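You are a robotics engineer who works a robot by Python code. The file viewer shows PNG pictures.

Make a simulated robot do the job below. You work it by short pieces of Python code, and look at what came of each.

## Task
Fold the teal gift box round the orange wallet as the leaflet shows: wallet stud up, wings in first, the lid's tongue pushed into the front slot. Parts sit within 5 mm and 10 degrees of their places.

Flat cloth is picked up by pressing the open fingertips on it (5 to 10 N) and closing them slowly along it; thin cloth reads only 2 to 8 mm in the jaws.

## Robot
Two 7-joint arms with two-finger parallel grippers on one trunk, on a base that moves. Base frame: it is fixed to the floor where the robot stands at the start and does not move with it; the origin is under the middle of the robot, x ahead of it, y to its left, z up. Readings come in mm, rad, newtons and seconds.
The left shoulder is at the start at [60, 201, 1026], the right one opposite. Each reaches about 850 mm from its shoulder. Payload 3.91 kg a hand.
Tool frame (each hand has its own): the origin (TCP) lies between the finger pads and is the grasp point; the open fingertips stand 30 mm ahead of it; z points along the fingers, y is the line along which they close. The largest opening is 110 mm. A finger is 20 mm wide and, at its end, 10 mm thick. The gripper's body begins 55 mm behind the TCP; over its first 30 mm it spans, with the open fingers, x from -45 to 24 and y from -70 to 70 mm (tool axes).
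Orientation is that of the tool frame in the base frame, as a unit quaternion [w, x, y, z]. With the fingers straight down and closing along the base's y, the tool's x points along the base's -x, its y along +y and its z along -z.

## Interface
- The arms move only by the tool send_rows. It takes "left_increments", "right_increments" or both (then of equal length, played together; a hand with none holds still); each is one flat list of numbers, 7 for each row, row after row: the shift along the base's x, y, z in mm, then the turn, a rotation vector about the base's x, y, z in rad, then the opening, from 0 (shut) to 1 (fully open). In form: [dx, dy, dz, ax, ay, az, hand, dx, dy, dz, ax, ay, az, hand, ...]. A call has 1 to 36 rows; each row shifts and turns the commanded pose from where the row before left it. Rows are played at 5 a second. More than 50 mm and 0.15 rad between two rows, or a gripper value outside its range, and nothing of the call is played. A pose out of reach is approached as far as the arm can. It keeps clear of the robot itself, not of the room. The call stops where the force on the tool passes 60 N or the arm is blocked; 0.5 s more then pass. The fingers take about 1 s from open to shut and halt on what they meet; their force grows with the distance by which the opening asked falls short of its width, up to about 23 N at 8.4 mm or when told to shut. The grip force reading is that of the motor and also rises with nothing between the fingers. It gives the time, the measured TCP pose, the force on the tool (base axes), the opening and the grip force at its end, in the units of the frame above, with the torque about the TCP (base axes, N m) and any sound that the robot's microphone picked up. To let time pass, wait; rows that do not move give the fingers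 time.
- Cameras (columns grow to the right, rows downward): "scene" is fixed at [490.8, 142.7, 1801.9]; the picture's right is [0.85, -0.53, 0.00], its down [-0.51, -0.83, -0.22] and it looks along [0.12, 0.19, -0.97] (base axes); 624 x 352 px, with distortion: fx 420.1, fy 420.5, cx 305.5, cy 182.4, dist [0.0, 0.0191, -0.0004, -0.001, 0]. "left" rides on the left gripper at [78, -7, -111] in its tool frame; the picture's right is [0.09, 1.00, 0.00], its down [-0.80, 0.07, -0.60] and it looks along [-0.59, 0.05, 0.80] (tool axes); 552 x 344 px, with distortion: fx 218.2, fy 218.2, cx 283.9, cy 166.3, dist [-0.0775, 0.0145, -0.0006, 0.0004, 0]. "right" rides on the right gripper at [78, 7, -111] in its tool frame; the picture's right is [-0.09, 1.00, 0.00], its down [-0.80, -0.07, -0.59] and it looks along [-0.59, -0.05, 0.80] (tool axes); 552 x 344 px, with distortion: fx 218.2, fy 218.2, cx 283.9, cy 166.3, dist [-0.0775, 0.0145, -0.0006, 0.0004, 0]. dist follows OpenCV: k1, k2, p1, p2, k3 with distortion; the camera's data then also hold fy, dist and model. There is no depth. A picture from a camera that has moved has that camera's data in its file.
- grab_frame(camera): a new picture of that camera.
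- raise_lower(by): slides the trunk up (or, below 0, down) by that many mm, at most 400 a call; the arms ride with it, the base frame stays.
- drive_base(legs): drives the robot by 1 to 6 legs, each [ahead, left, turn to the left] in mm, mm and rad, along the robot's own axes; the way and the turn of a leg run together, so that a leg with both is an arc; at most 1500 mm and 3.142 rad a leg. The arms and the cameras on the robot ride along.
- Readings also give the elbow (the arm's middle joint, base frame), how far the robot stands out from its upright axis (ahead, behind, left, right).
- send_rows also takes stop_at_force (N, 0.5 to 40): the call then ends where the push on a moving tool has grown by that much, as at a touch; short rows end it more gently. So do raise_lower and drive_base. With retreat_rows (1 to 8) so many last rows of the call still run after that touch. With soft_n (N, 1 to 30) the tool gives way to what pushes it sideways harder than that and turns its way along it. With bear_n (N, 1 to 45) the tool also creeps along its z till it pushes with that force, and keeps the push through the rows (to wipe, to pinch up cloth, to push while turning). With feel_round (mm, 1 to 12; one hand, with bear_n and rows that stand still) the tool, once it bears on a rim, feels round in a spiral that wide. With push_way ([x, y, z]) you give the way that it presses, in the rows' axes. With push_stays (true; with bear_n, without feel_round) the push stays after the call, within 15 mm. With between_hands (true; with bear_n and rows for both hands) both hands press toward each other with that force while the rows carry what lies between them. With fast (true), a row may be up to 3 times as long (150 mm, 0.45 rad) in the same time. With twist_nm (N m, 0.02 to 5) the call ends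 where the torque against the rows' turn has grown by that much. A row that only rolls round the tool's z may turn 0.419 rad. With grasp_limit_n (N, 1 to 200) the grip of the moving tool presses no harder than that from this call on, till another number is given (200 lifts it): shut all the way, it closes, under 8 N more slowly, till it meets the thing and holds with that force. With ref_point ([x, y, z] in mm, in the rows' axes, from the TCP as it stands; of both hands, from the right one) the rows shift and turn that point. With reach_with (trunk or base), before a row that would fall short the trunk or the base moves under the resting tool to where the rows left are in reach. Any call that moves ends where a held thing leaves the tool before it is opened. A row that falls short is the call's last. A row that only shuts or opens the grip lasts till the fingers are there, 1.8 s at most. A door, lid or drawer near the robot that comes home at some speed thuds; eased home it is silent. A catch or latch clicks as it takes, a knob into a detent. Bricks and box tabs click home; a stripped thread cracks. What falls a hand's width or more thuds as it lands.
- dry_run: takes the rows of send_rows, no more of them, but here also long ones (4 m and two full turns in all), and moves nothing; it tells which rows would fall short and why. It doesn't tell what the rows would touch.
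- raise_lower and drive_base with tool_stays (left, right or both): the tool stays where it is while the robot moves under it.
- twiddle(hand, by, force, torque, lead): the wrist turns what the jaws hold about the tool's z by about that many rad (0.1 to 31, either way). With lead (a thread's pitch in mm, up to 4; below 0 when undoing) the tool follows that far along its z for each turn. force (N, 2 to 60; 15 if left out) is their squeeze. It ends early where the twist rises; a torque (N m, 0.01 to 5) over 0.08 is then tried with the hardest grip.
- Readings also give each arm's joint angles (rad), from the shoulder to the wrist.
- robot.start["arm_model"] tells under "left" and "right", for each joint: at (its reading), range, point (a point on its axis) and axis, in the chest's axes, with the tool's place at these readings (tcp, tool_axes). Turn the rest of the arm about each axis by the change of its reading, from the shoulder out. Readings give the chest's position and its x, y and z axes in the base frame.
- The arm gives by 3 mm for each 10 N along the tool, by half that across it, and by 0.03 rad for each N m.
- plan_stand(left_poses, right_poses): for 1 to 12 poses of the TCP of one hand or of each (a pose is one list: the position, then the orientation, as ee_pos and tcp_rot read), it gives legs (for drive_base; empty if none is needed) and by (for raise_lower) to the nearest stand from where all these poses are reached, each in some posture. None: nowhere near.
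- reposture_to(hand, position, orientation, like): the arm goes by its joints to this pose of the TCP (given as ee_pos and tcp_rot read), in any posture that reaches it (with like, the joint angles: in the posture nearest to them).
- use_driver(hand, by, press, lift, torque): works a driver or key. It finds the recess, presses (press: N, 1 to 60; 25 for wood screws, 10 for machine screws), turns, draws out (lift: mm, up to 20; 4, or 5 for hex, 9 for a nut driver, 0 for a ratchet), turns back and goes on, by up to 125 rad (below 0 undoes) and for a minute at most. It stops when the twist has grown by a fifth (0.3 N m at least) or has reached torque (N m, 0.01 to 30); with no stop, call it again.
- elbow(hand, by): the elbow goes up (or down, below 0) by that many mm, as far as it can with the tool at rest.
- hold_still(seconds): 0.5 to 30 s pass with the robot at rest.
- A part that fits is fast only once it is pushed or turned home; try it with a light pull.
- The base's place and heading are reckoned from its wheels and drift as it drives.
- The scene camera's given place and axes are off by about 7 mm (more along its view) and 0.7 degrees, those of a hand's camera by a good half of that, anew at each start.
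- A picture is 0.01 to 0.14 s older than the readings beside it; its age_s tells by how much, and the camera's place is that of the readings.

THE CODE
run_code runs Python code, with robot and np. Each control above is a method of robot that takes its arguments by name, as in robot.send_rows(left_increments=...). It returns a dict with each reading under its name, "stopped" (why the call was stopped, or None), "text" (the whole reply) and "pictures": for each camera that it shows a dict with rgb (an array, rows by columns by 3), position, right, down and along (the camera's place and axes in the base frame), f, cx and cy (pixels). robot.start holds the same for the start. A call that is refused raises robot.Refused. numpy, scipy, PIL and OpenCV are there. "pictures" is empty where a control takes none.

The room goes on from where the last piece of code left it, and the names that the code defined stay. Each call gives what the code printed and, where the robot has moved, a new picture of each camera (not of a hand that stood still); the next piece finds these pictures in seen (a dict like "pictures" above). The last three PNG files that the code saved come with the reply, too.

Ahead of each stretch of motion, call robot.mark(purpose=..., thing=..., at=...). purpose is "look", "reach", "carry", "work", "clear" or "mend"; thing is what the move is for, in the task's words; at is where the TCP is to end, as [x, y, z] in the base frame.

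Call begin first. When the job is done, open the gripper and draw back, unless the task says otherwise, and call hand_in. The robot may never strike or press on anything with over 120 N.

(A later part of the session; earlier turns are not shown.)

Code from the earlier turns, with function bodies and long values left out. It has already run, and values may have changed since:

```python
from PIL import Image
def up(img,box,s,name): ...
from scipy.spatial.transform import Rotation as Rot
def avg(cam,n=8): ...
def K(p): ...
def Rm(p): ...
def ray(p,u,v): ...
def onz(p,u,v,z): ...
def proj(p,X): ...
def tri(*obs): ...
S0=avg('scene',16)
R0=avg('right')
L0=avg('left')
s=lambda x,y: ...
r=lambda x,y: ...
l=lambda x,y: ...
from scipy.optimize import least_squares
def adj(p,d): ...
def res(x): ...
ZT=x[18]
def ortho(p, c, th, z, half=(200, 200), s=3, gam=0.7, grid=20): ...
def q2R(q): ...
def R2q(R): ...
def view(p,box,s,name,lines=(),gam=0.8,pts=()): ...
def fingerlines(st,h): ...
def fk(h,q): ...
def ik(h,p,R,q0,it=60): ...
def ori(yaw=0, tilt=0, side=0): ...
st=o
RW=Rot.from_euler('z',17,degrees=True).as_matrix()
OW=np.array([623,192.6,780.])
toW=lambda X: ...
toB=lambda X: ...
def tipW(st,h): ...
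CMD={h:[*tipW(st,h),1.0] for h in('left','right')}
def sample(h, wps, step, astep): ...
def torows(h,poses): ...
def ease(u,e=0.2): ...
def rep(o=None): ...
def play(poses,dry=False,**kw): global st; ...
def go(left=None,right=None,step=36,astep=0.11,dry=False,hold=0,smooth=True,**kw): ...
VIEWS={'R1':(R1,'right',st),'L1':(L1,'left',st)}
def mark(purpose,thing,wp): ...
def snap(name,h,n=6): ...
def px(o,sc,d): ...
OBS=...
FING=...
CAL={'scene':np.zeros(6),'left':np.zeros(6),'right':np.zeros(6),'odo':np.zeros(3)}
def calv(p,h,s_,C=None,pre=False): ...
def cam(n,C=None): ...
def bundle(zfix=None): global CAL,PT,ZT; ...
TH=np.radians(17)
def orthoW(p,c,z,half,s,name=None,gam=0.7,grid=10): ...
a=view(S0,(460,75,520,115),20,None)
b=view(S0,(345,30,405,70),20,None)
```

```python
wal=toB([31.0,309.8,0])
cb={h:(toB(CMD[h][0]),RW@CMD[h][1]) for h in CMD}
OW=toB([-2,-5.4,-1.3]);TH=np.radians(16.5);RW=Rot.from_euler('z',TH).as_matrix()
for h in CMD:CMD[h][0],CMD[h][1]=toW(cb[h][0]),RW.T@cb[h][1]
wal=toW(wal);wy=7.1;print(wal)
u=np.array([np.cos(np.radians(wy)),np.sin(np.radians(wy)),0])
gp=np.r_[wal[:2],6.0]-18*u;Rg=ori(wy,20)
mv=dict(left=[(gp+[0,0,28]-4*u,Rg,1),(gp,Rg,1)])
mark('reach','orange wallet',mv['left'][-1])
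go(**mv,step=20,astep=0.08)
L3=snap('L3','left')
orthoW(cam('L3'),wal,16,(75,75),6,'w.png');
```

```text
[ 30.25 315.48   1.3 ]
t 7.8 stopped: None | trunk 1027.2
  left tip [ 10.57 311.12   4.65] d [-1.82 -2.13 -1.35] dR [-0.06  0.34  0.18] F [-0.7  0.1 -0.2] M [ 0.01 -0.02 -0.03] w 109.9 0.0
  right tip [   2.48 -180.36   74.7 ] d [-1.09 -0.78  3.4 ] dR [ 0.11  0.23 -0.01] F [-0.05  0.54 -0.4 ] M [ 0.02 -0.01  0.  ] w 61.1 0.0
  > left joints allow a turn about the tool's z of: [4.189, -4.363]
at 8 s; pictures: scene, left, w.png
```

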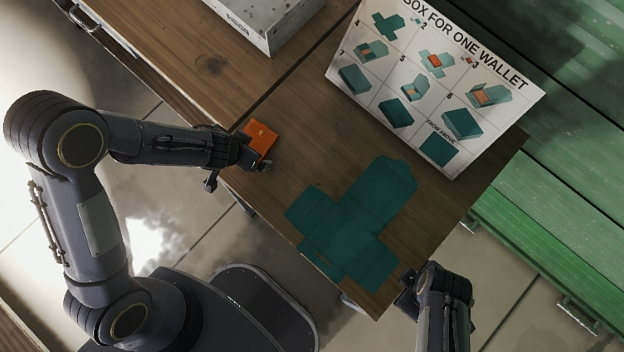

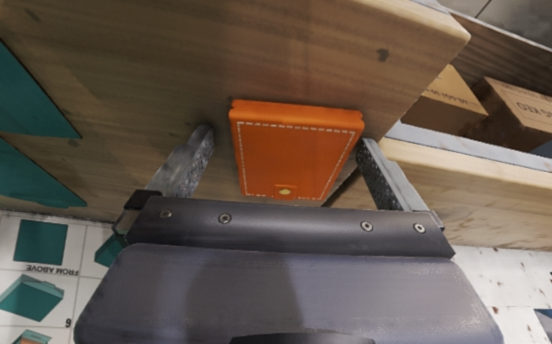

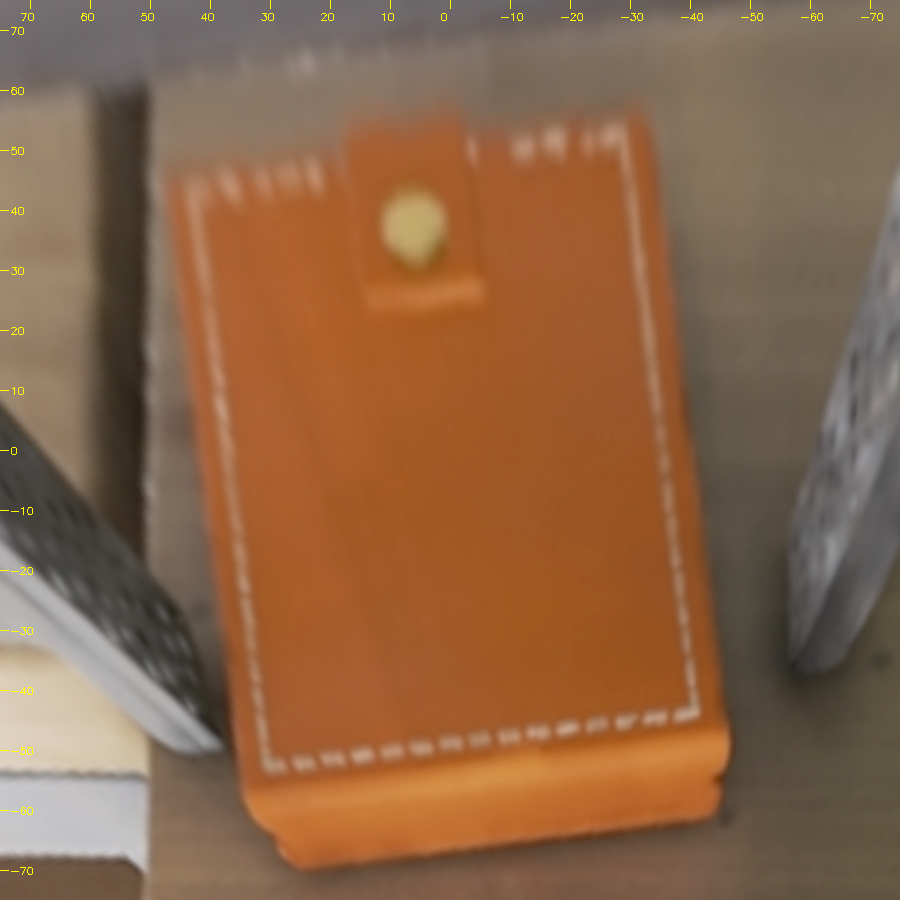

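```python
def sync(*hs):
    for h in hs:CMD[h][0],CMD[h][1]=tipW(st,h)
sync('left')
p=CMD['left'][0]+[0,2.8,0.8]
mark('reach','orange wallet',(p,Rg))
play({'left':[(p,Rg,0.9),(p,Rg,0.75),(p,Rg,0.55),(p,Rg,0.55)]})
L4=snap('L4','left')
orthoW(cam('L4'),wal,16,(75,75),6,'w.png');
```

```text
t 9.0 stopped: None | trunk 1027.3
  left tip [ 11.45 314.79   7.04] d [0.88 0.87 1.6 ] dR [-0.16 -0.22 -0.19] F [-1.18  2.02  2.6 ] M [ 0.01 -0.01 -0.01] w 84.4 22.3
  right tip [   2.41 -180.24   74.8 ] d [-1.16 -0.66  3.5 ] dR [ 0.11  0.23 -0.01] F [ 0.33  0.42 -0.2 ] M [-0.01 -0.02  0.02] w 61.1 0.1
  > left_mean force: [-1.01, 0.96, 0.88]
  > right_mean force: [-0.37, -0.07, -0.18]
  > left joints allow a turn about the tool's z of: [4.189, -4.363]
at 9 s; pictures: scene, left, w.png
```

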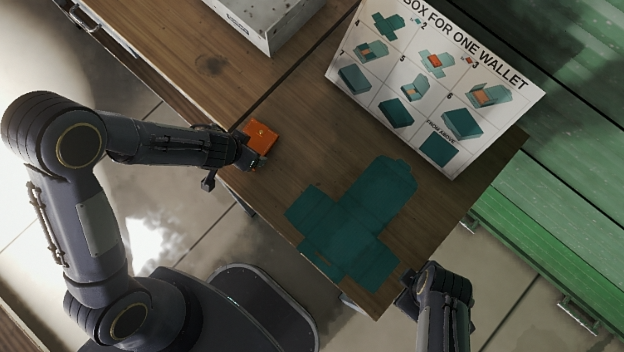

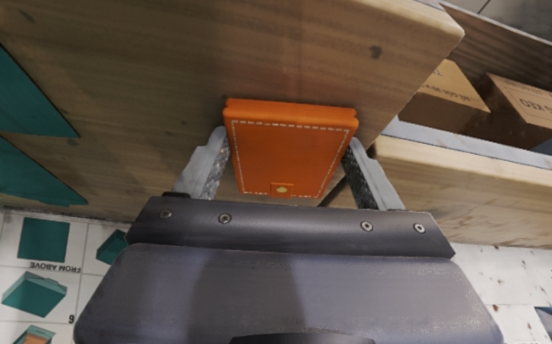

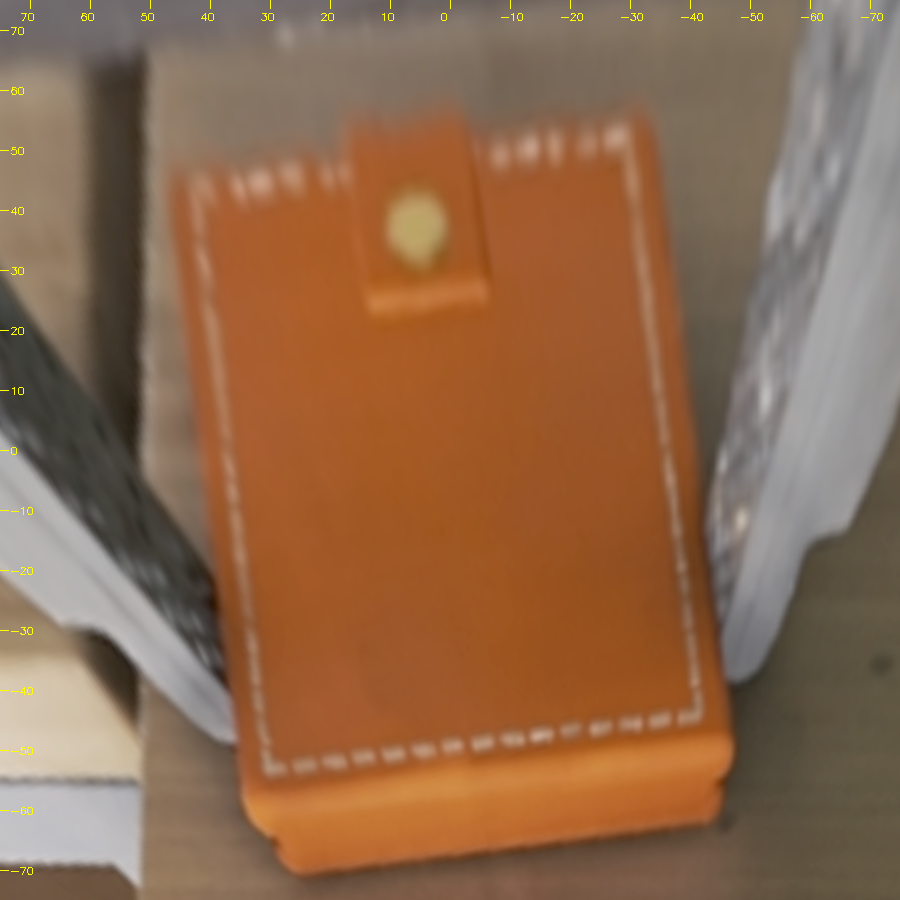

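```python
CMD['left'][0]=gp+[0,2.8,0.8];CMD['left'][1]=Rot.from_rotvec(np.radians([0.06,-0.34,-0.18])).as_matrix()@Rg
g=0.55
mv=dict(left=[((12,300,45),ori(0,20),g),((3,90,50),ori(-72,20),g),((0,18.8,20),ori(-90,20),g)])
mark('carry','orange wallet',((0,18.8,8),ori(-90,20)))
go(**mv,hold=2)
L5=snap('L5','left');R5=snap('R5','right')
def blank_lines():
    z=1
    return [[toB(v) for v in L] for L in([(-57.5,64,z),(57.5,64,z),(57.5,-64,z),(-57.5,-64,z),(-57.5,64,z)],[(56,96,z),(50,141.3,z),(-50,141.3,z),(-56,96,z),(56,96,z)],[(56,-96,z),(50,-141.3,z),(-50,-141.3,z),(-56,-96,z),(56,-96,z)],[(-57.5,64,z),(-90,64,z),(-90,-64,z),(-57.5,-64,z)],[(57.5,63.5,z),(209.5,63.5,z),(209.5,-63.5,z),(57.5,-63.5,z)])]
view(cam('L5'),(0,0,552,230),3,'l.png',blank_lines());view(cam('R5'),(0,0,552,230),3,'r.png',blank_lines())
orthoW(cam('L5'),(0,0),16+tipW(st,'left')[0][2]-7,(75,75),6,'w.png');
```

```text
t 12.7 stopped: None | trunk 1026.2
  left tip [-4.66 17.48 21.64] d [-4.66 -1.32  1.64] dR [-0.15  0.07  0.17] F [ 0.4  0.3 -1. ] M [-0.    0.02  0.  ] w 84.4 22.2
  right tip [   2.81 -179.94   74.9 ] d [-0.75 -0.36  3.6 ] dR [ 0.11  0.23 -0.01] F [-0.34  0.62 -1.2 ] M [ 0.   -0.03  0.02] w 61.1 0.1
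  > left_mean force: [0.65, 0.13, -0.84]
  > right_mean force: [0.23, 0.23, 0.23]
  > left joints allow a turn about the tool's z of: [2.618, -5.061]
at 13 s; pictures: scene, left, l.png, r.png, w.png
```

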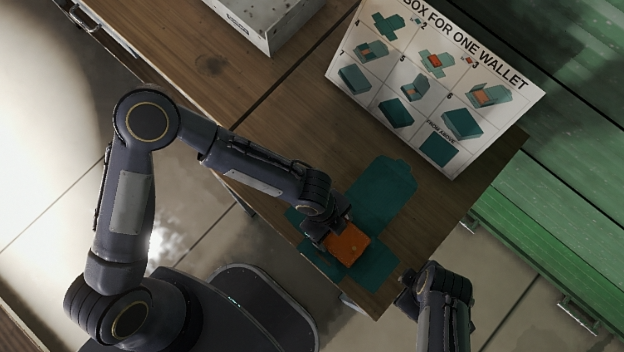

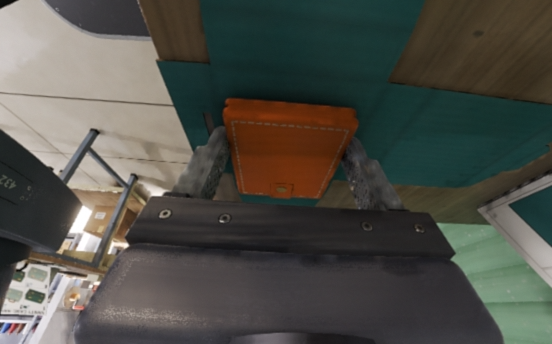

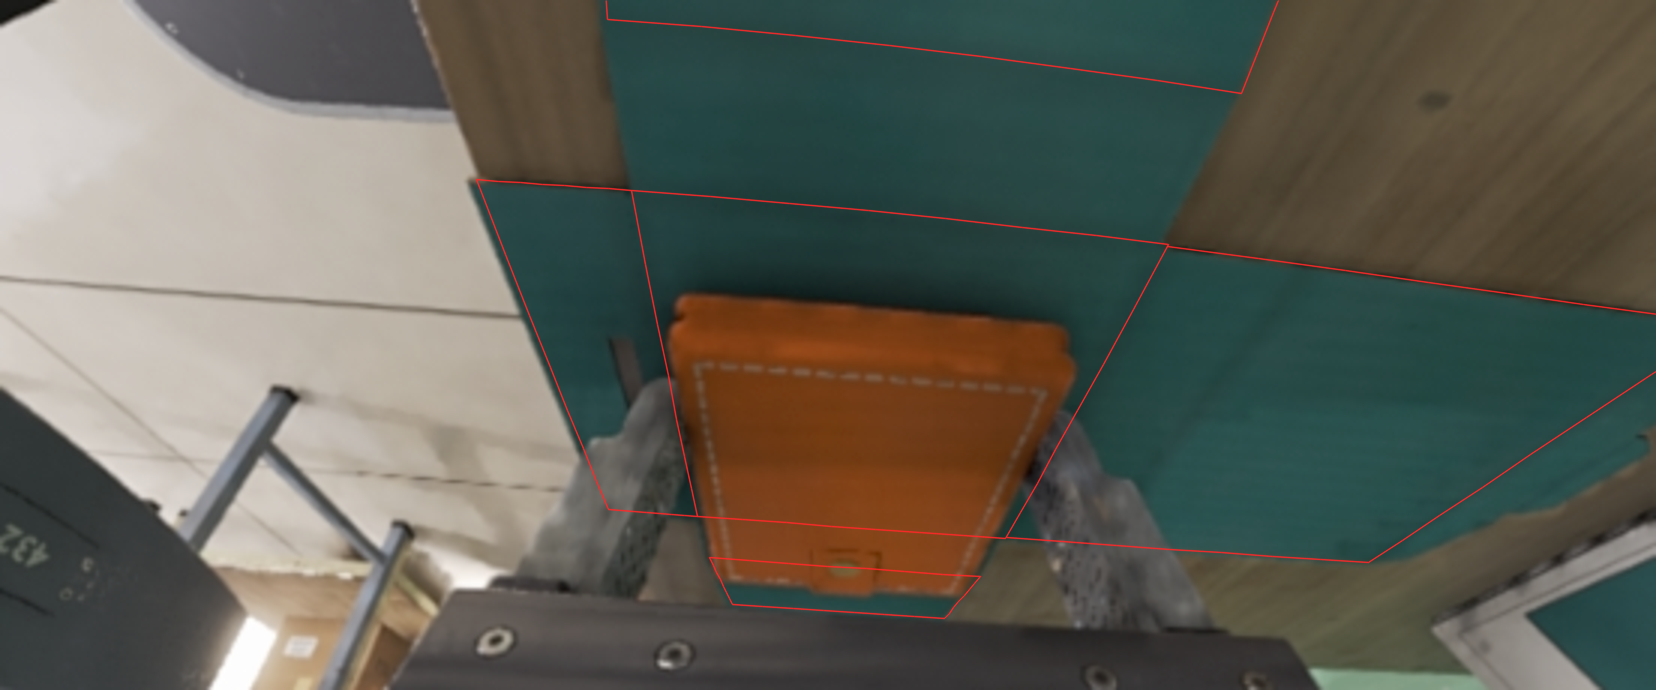

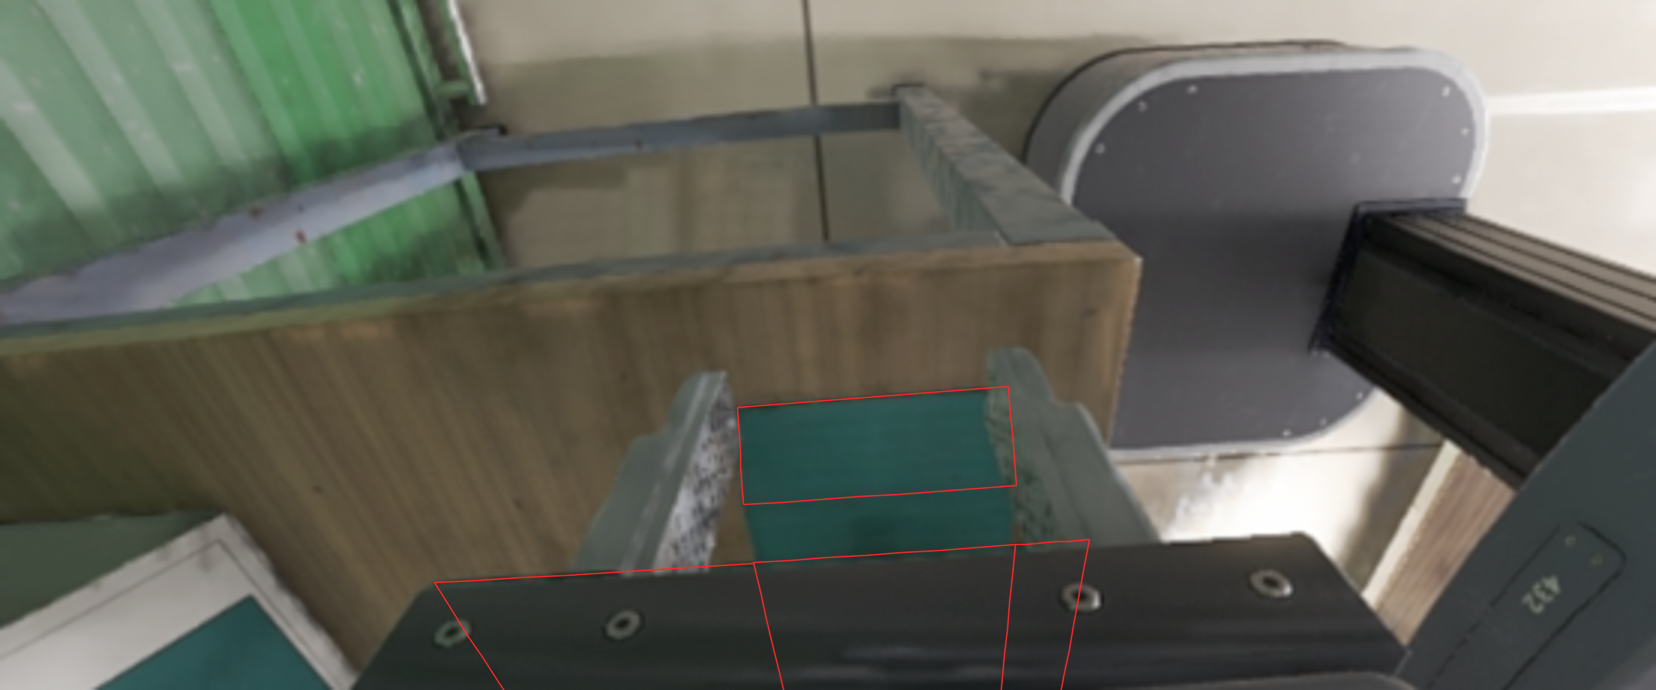

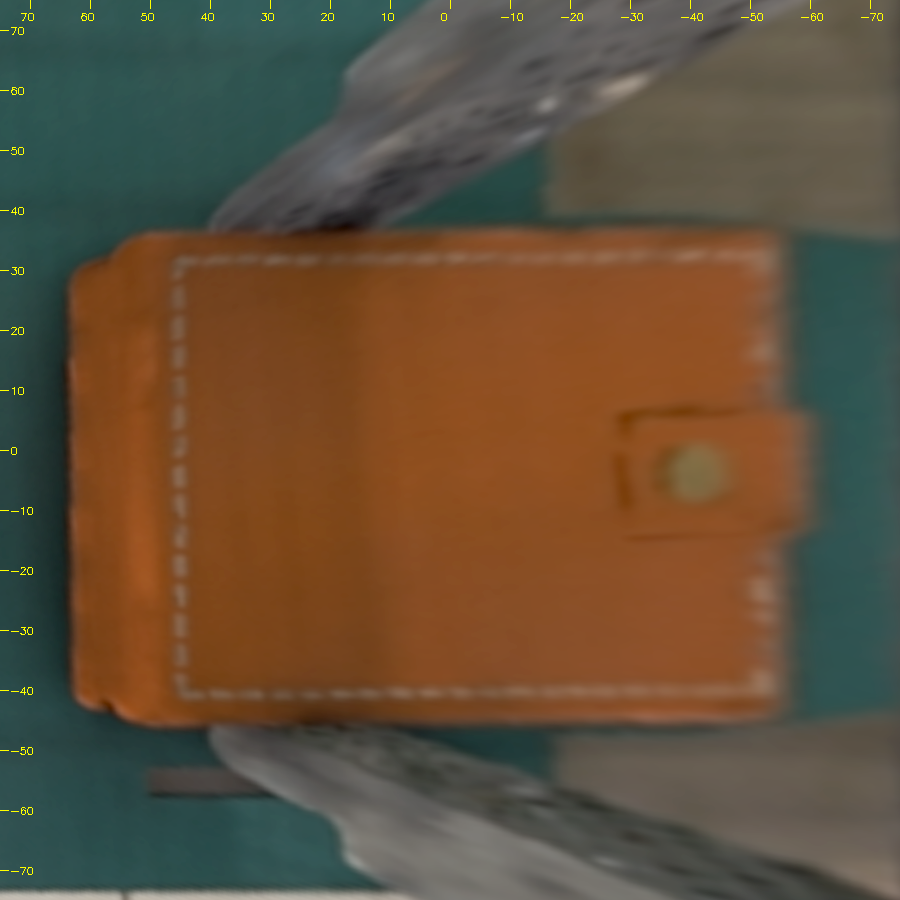

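```python
sync('left')
Rh=ori(-90.4,20)
mv=dict(left=[((-0.3,21,14),Rh,g),((-0.3,21,3),Rh,g)])
mark('carry','orange wallet',((0,21,7),Rh))
go(**mv,step=3,smooth=False,stop_at_force=6)
L6=snap('L6','left')
view(cam('L6'),(0,0,552,230),3,'l.png',blank_lines())
orthoW(cam('L6'),(0,0),17,(75,75),6,'w.png');
```

```text
t 14.6 stopped: stopped in row 7 (left hand): the force on the tool changed by as much as was asked; the commanded pose now lies on the row's line, as far along as the tool got | trunk 1026.1
  left tip [ 2.39 20.01  7.55] d [0. 0. 0.] dR [0. 0. 0.] F [-0.53  0.68 -0.9 ] M [ 0.01 -0.02  0.01] w 84.4 22.9
  right tip [   2.56 -179.93   74.9 ] d [-1.01 -0.35  3.6 ] dR [ 0.21  0.3  -0.01] F [ 0.55 -0.27  0.7 ] M [ 0.01 -0.   -0.01] w 61.1 0.1
  > left joints allow a turn about the tool's z of: [2.618, -5.061]
  > stopped in row 7 (left hand): the force on the tool changed by as much as was asked; the commanded pose now lies on the row's line, as far along as the tool got
at 15 s; pictures: scene, left, l.png, w.png
```

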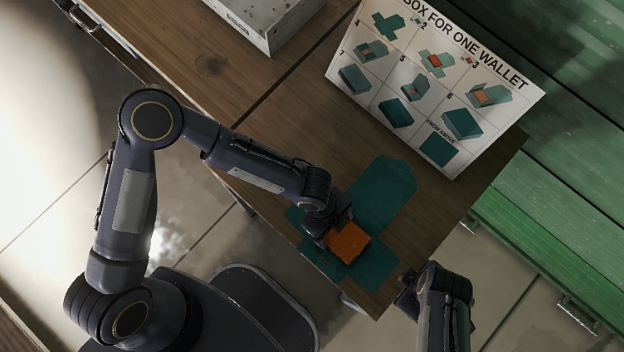

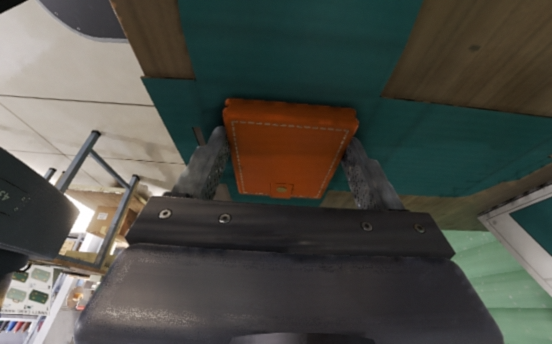

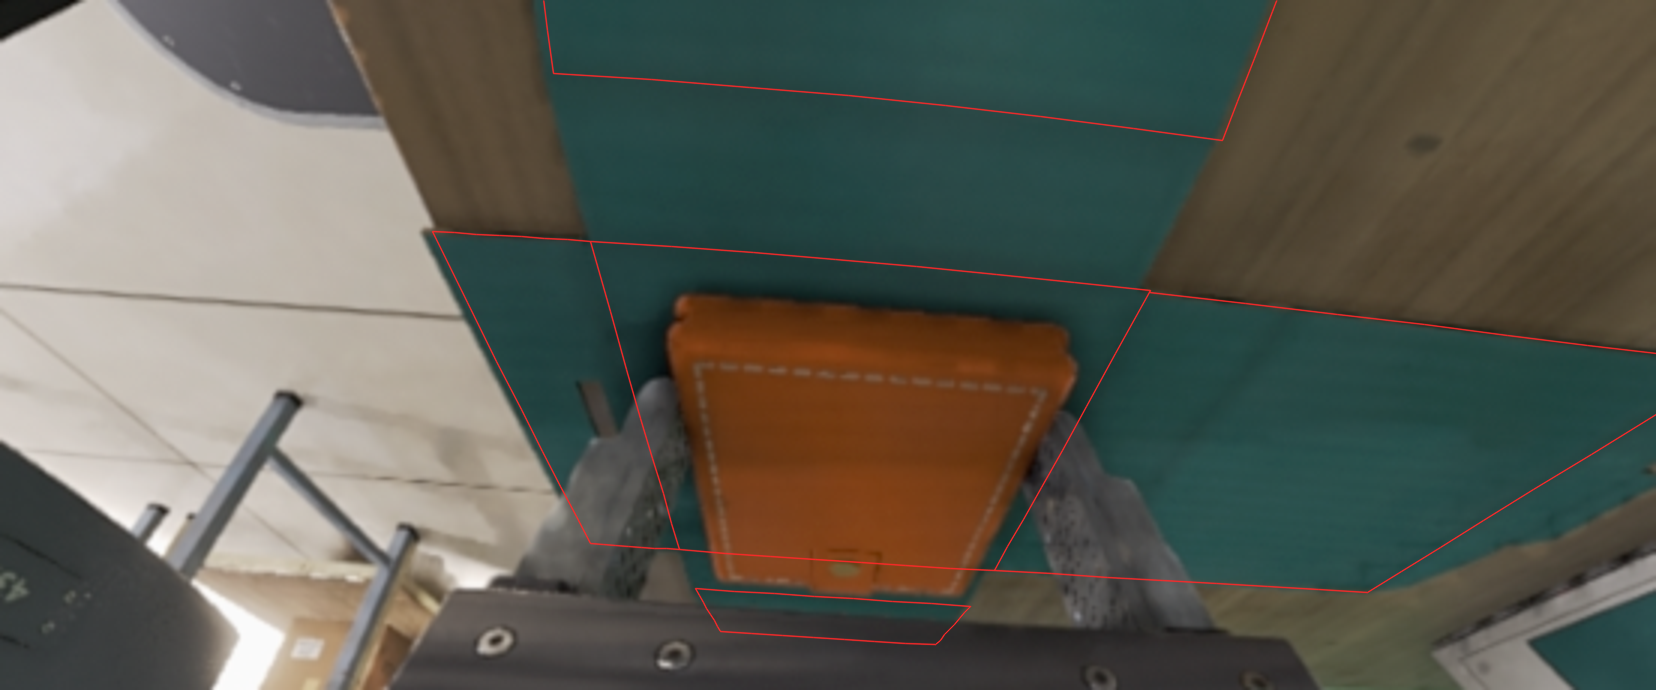

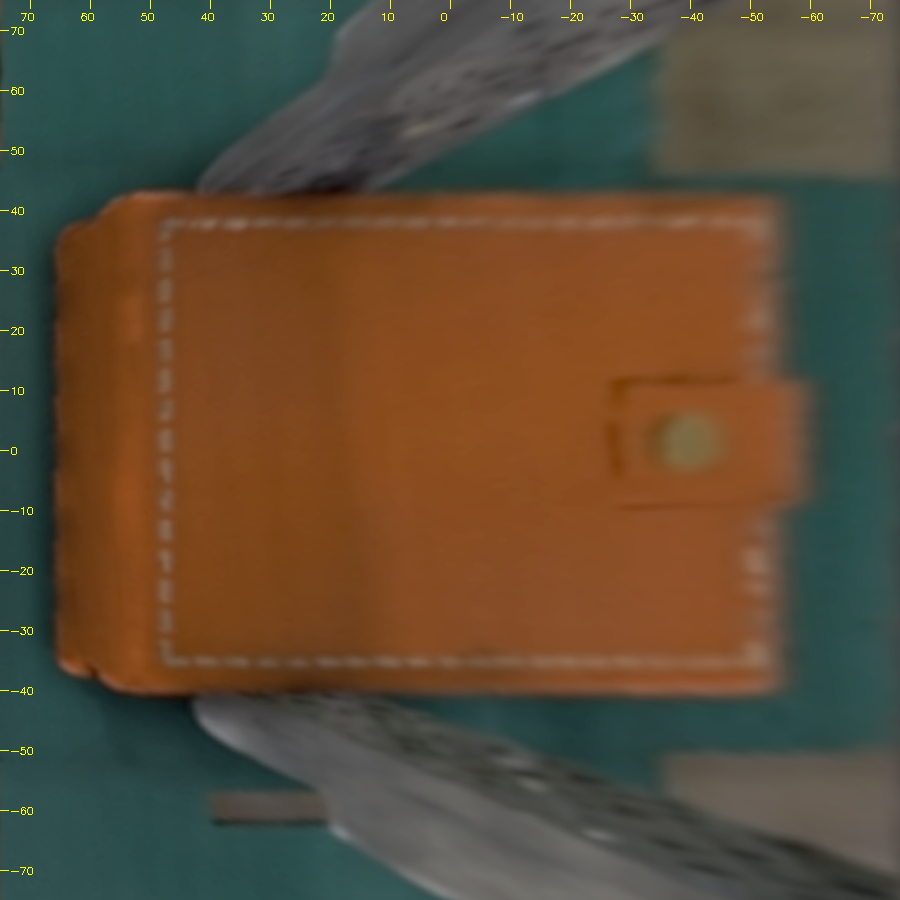

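```python
p=CMD['left'][0]
Rr=ori(90,-2)
mv=dict(left=[(p+[-2,1.8,0],CMD['left'][1],g),(p+[-2,1.8,-3],CMD['left'][1],g)],right=[((0,-160,22),Rr,0.25),((0,-158,7),Rr,0.25)])
mark('reach','right wing',mv['right'][-1])
go(**mv,step=12,hold=3)
L7=snap('L7','left');R7=snap('R7','right')
view(cam('R7'),(130,70,430,200),5,'r.png')
orthoW(cam('R7'),(0,-130),0.5,(75,50),6,'o.png')
orthoW(cam('L7'),(0,0),17,(75,75),6,'w.png');
```

```text
t 16.4 stopped: None | trunk 1026.2
  left tip [ 0.56 22.34  8.95] d [0.17 0.54 4.4 ] dR [-0.01 -0.15  0.1 ] F [1.92 2.25 5.7 ] M [-0.12  0.19  0.01] w 84.4 22.3
  right tip [  -0.63 -159.17    9.61] d [-0.63 -1.17  2.61] dR [ 0.28  0.57 -0.09] F [ 0.51 -1.09 -0.3 ] M [ 0.01 -0.   -0.04] w 27.0 0.0
  > left_mean force: [1.01, 1.11, 6.72]
  > right_mean force: [-0.11, -0.01, 0.06]
  > left joints allow a turn about the tool's z of: [2.618, -5.061]
  > right joints allow a turn about the tool's z of: [5.411, -2.269]
at 16 s; pictures: scene, right, r.png, o.png, w.png
```

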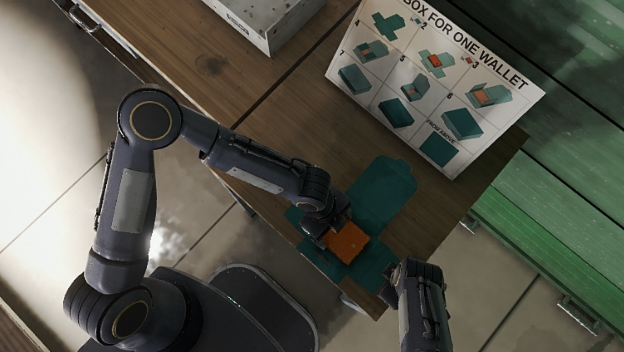

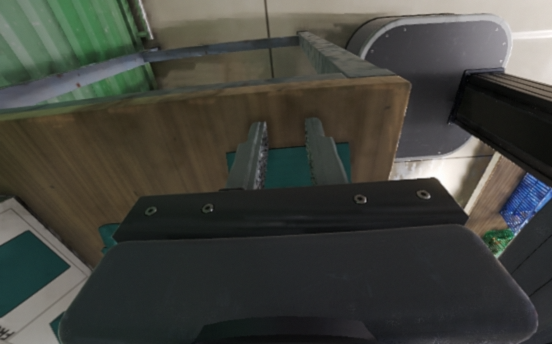

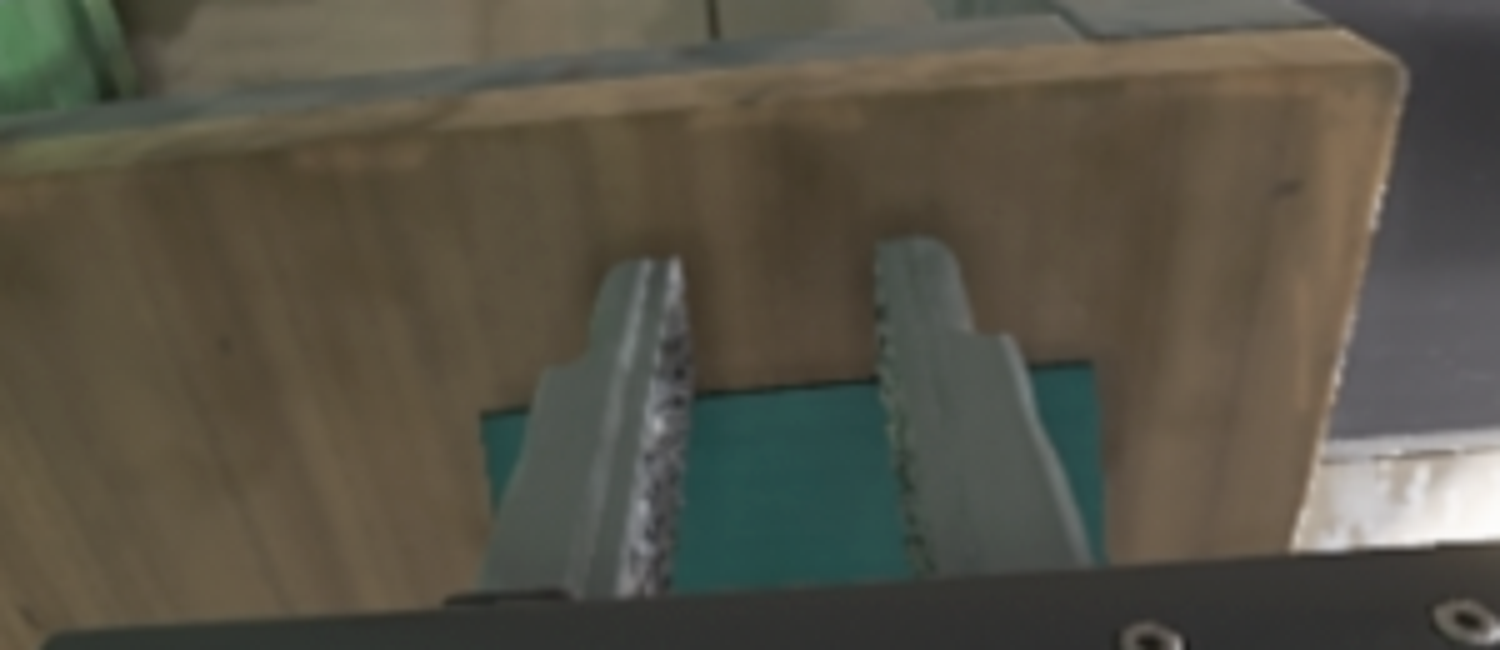

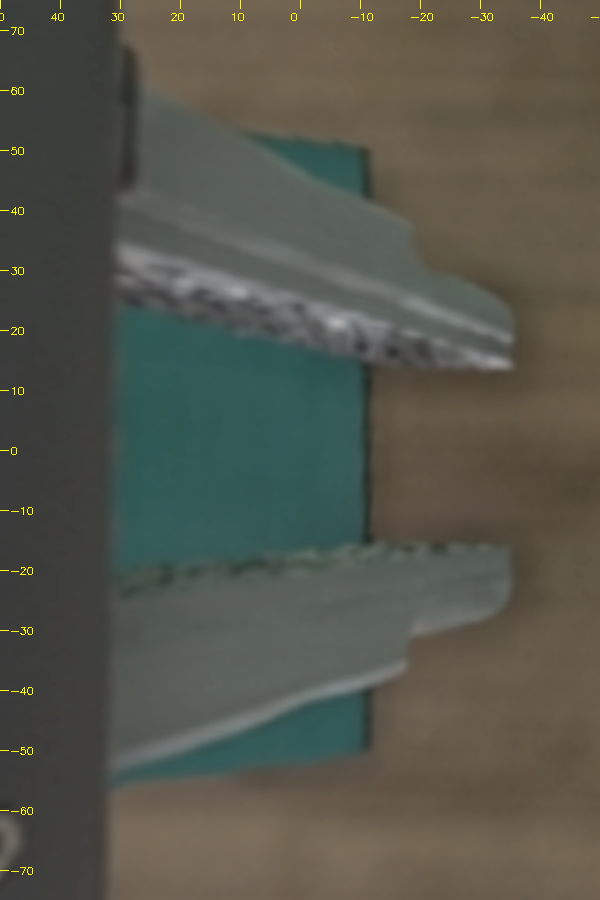

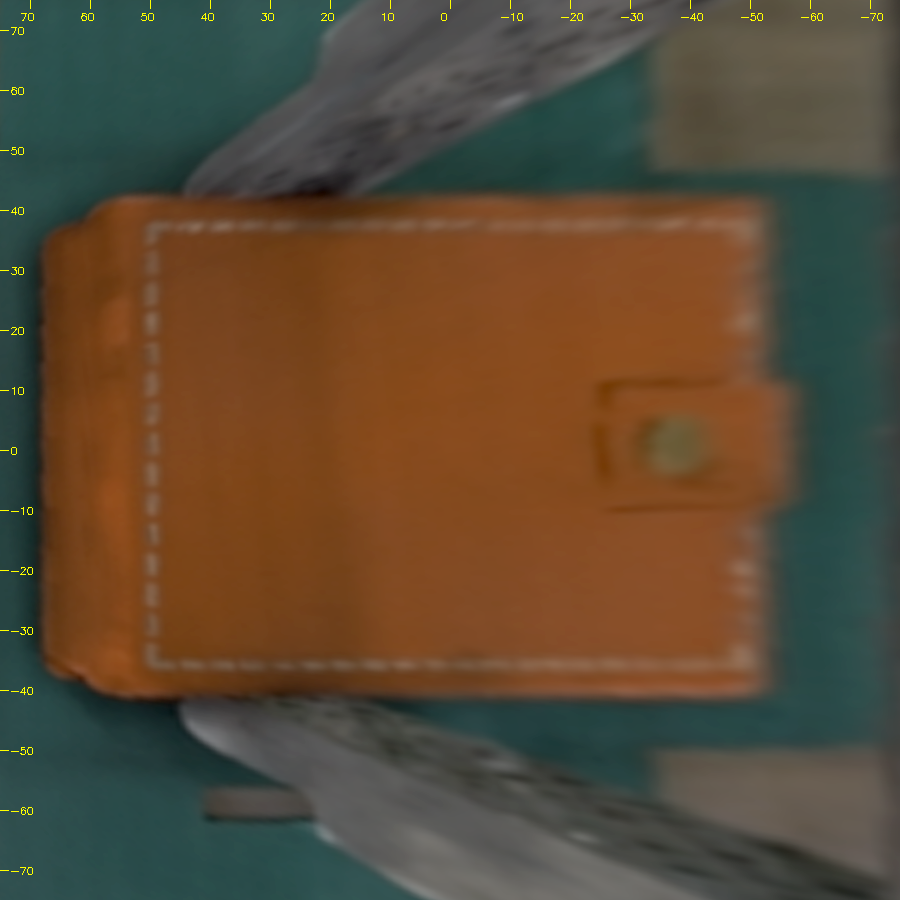

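```python
sync('right')
mv=dict(right=[((0,-155,3),Rr,0.25),((0,-154.5,-0.8),Rr,0.25)])
mark('reach','right wing',mv['right'][-1])
go(**mv,step=3,hold=3)
R8=snap('R8','right')
view(cam('R8'),(200,100,380,200),7,'r.png');
```

```text
t 17.9 stopped: None | trunk 1026.3
  left tip [ 0.56 22.34  8.95] d [0.17 0.54 4.4 ] dR [-0.01 -0.15  0.1 ] F [ 2.03 -0.18  6.6 ] M [-0.1   0.25  0.  ] w 84.4 23.1
  right tip [   0.21 -153.44    2.32] d [0.21 1.06 3.12] dR [-0.09 -0.27  0.09] F [ 1.12 -0.44  6.1 ] M [0.08 0.11 0.04] w 26.8 0.0
  > left_mean force: [1.33, 0.83, 6.25]
  > right_mean force: [0.18, -0.44, 6.15]
  > right joints allow a turn about the tool's z of: [5.411, -2.269]
at 18 s; pictures: scene, right, r.png
```

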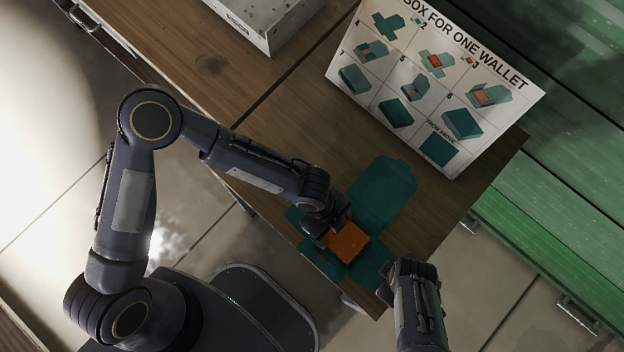

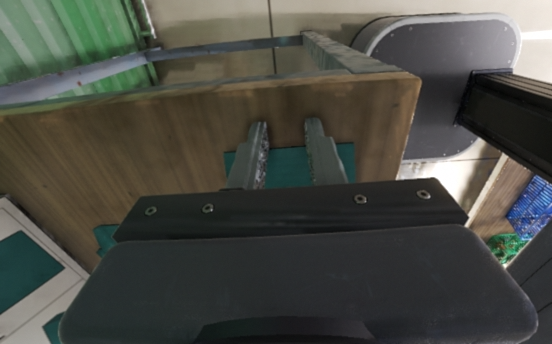

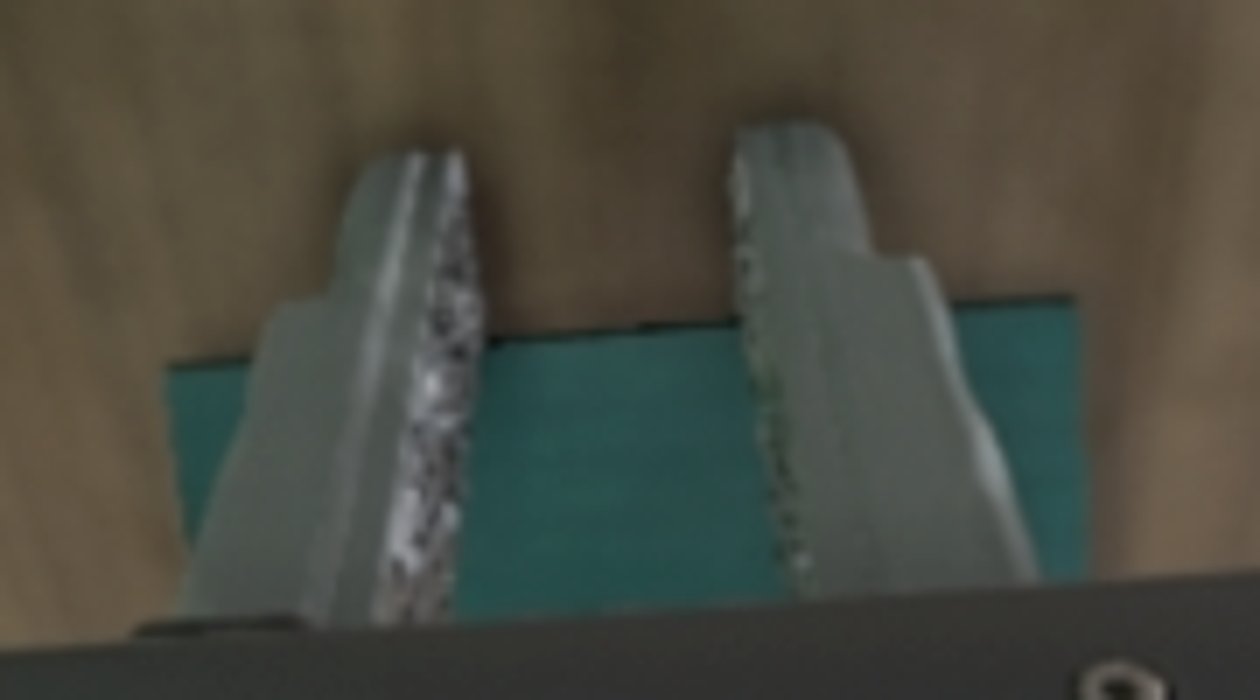

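```python
p=CMD['right'][0]
mv=dict(right=[(p+[0,4,0.7],Rr,0.25)])
mark('work','right wing',((0,-140,30),Rr))
go(**mv,step=1.5,smooth=False,hold=3)
R9=snap('R9','right')
view(cam('R9'),(200,100,380,200),7,'r.png');
```

```text
t 19.2 stopped: None | trunk 1026.2
  left tip [ 0.53 22.25  8.95] d [0.15 0.44 4.4 ] dR [-0.01 -0.15  0.1 ] F [1.07 1.14 6.8 ] M [-0.16  0.23 -0.02] w 84.4 22.3
  right tip [  -0.25 -151.34    0.23] d [-0.25 -0.84  0.33] dR [-0.34 -0.31  0.09] F [ 0.3  -4.99  4.9 ] M [-0.13  0.06  0.08] w 26.8 0.1
  > left_mean force: [0.52, 1.4, 6.46]
  > right_mean force: [1.37, -5.38, 5.69]
  > right joints allow a turn about the tool's z of: [5.411, -2.269]
at 19 s; pictures: scene, r.png
```

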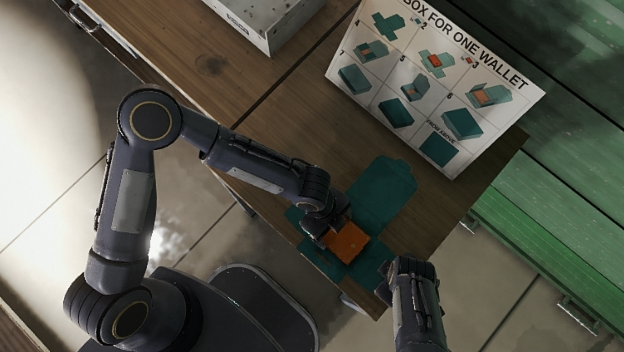

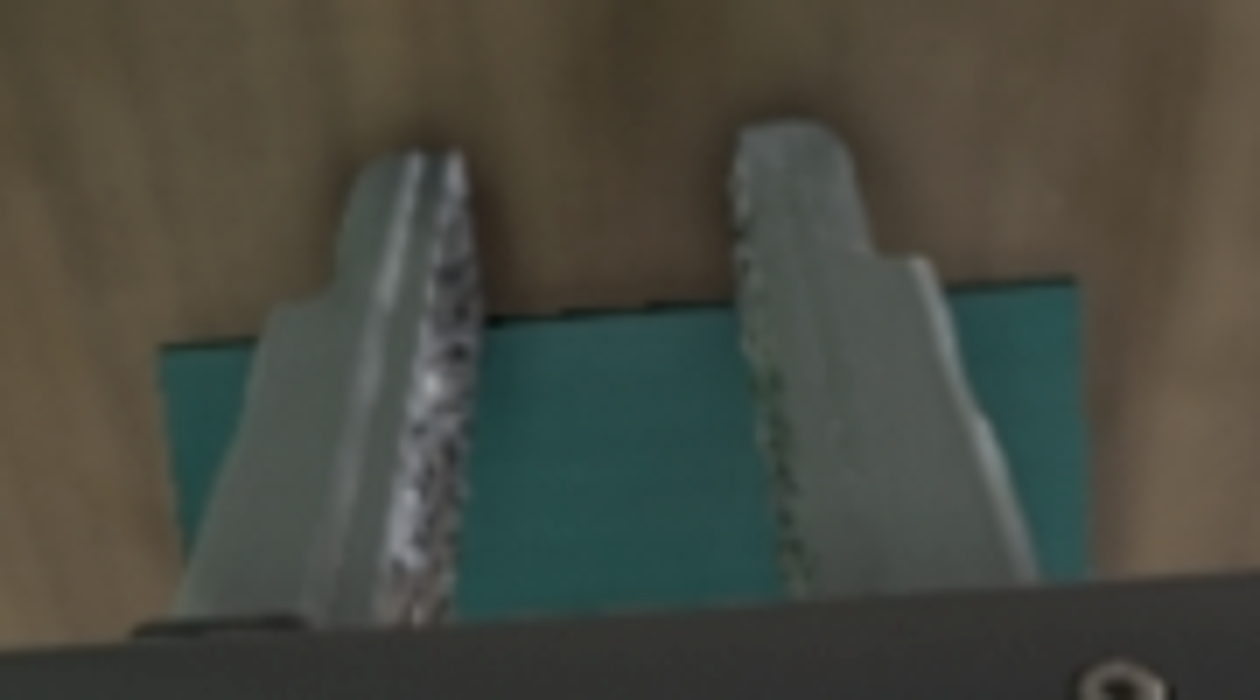

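```python
p0=CMD['right'][0].copy()+[0,0.3,1.7]
poses=[(p0,Rr,0.25)]+[(p0+[0,45-np.sqrt(45**2-h*h)+min(0.5,h*0.1),h],Rr,0.25) for h in(2,5,8,12,16,20,24)]
play({'right':poses+[poses[-1]]*2})
R10=snap('R10','right');S10=avg('scene',6)
view(cam('R10'),(200,100,380,200),7,'r.png')
view(S10,(290,190,420,320),8,'s.png',gam=0.6)
L10=snap('L10','left');view(cam('L10'),(180,130,400,220),6,'l.png');
```

```text
t 21.3 stopped: None | trunk 1026.2
  left tip [ 0.46 22.37  8.95] d [0.08 0.56 4.4 ] dR [-0.01 -0.15  0.1 ] F [1.23 0.99 5.9 ] M [-0.14  0.21 -0.02] w 84.4 22.4
  right tip [  -1.22 -143.34   26.03] d [-1.22 -0.57  0.43] dR [-0.34 -0.32 -0.3 ] F [ 1.08 -3.76  2.  ] M [-0.08  0.    0.01] w 26.8 0.0
  > left_mean force: [0.62, 1.45, 6.21]
  > right_mean force: [1.7, -3.61, 1.3]
  > right joints allow a turn about the tool's z of: [5.411, -2.269]
at 21 s; pictures: scene, right, r.png, s.png, l.png
```

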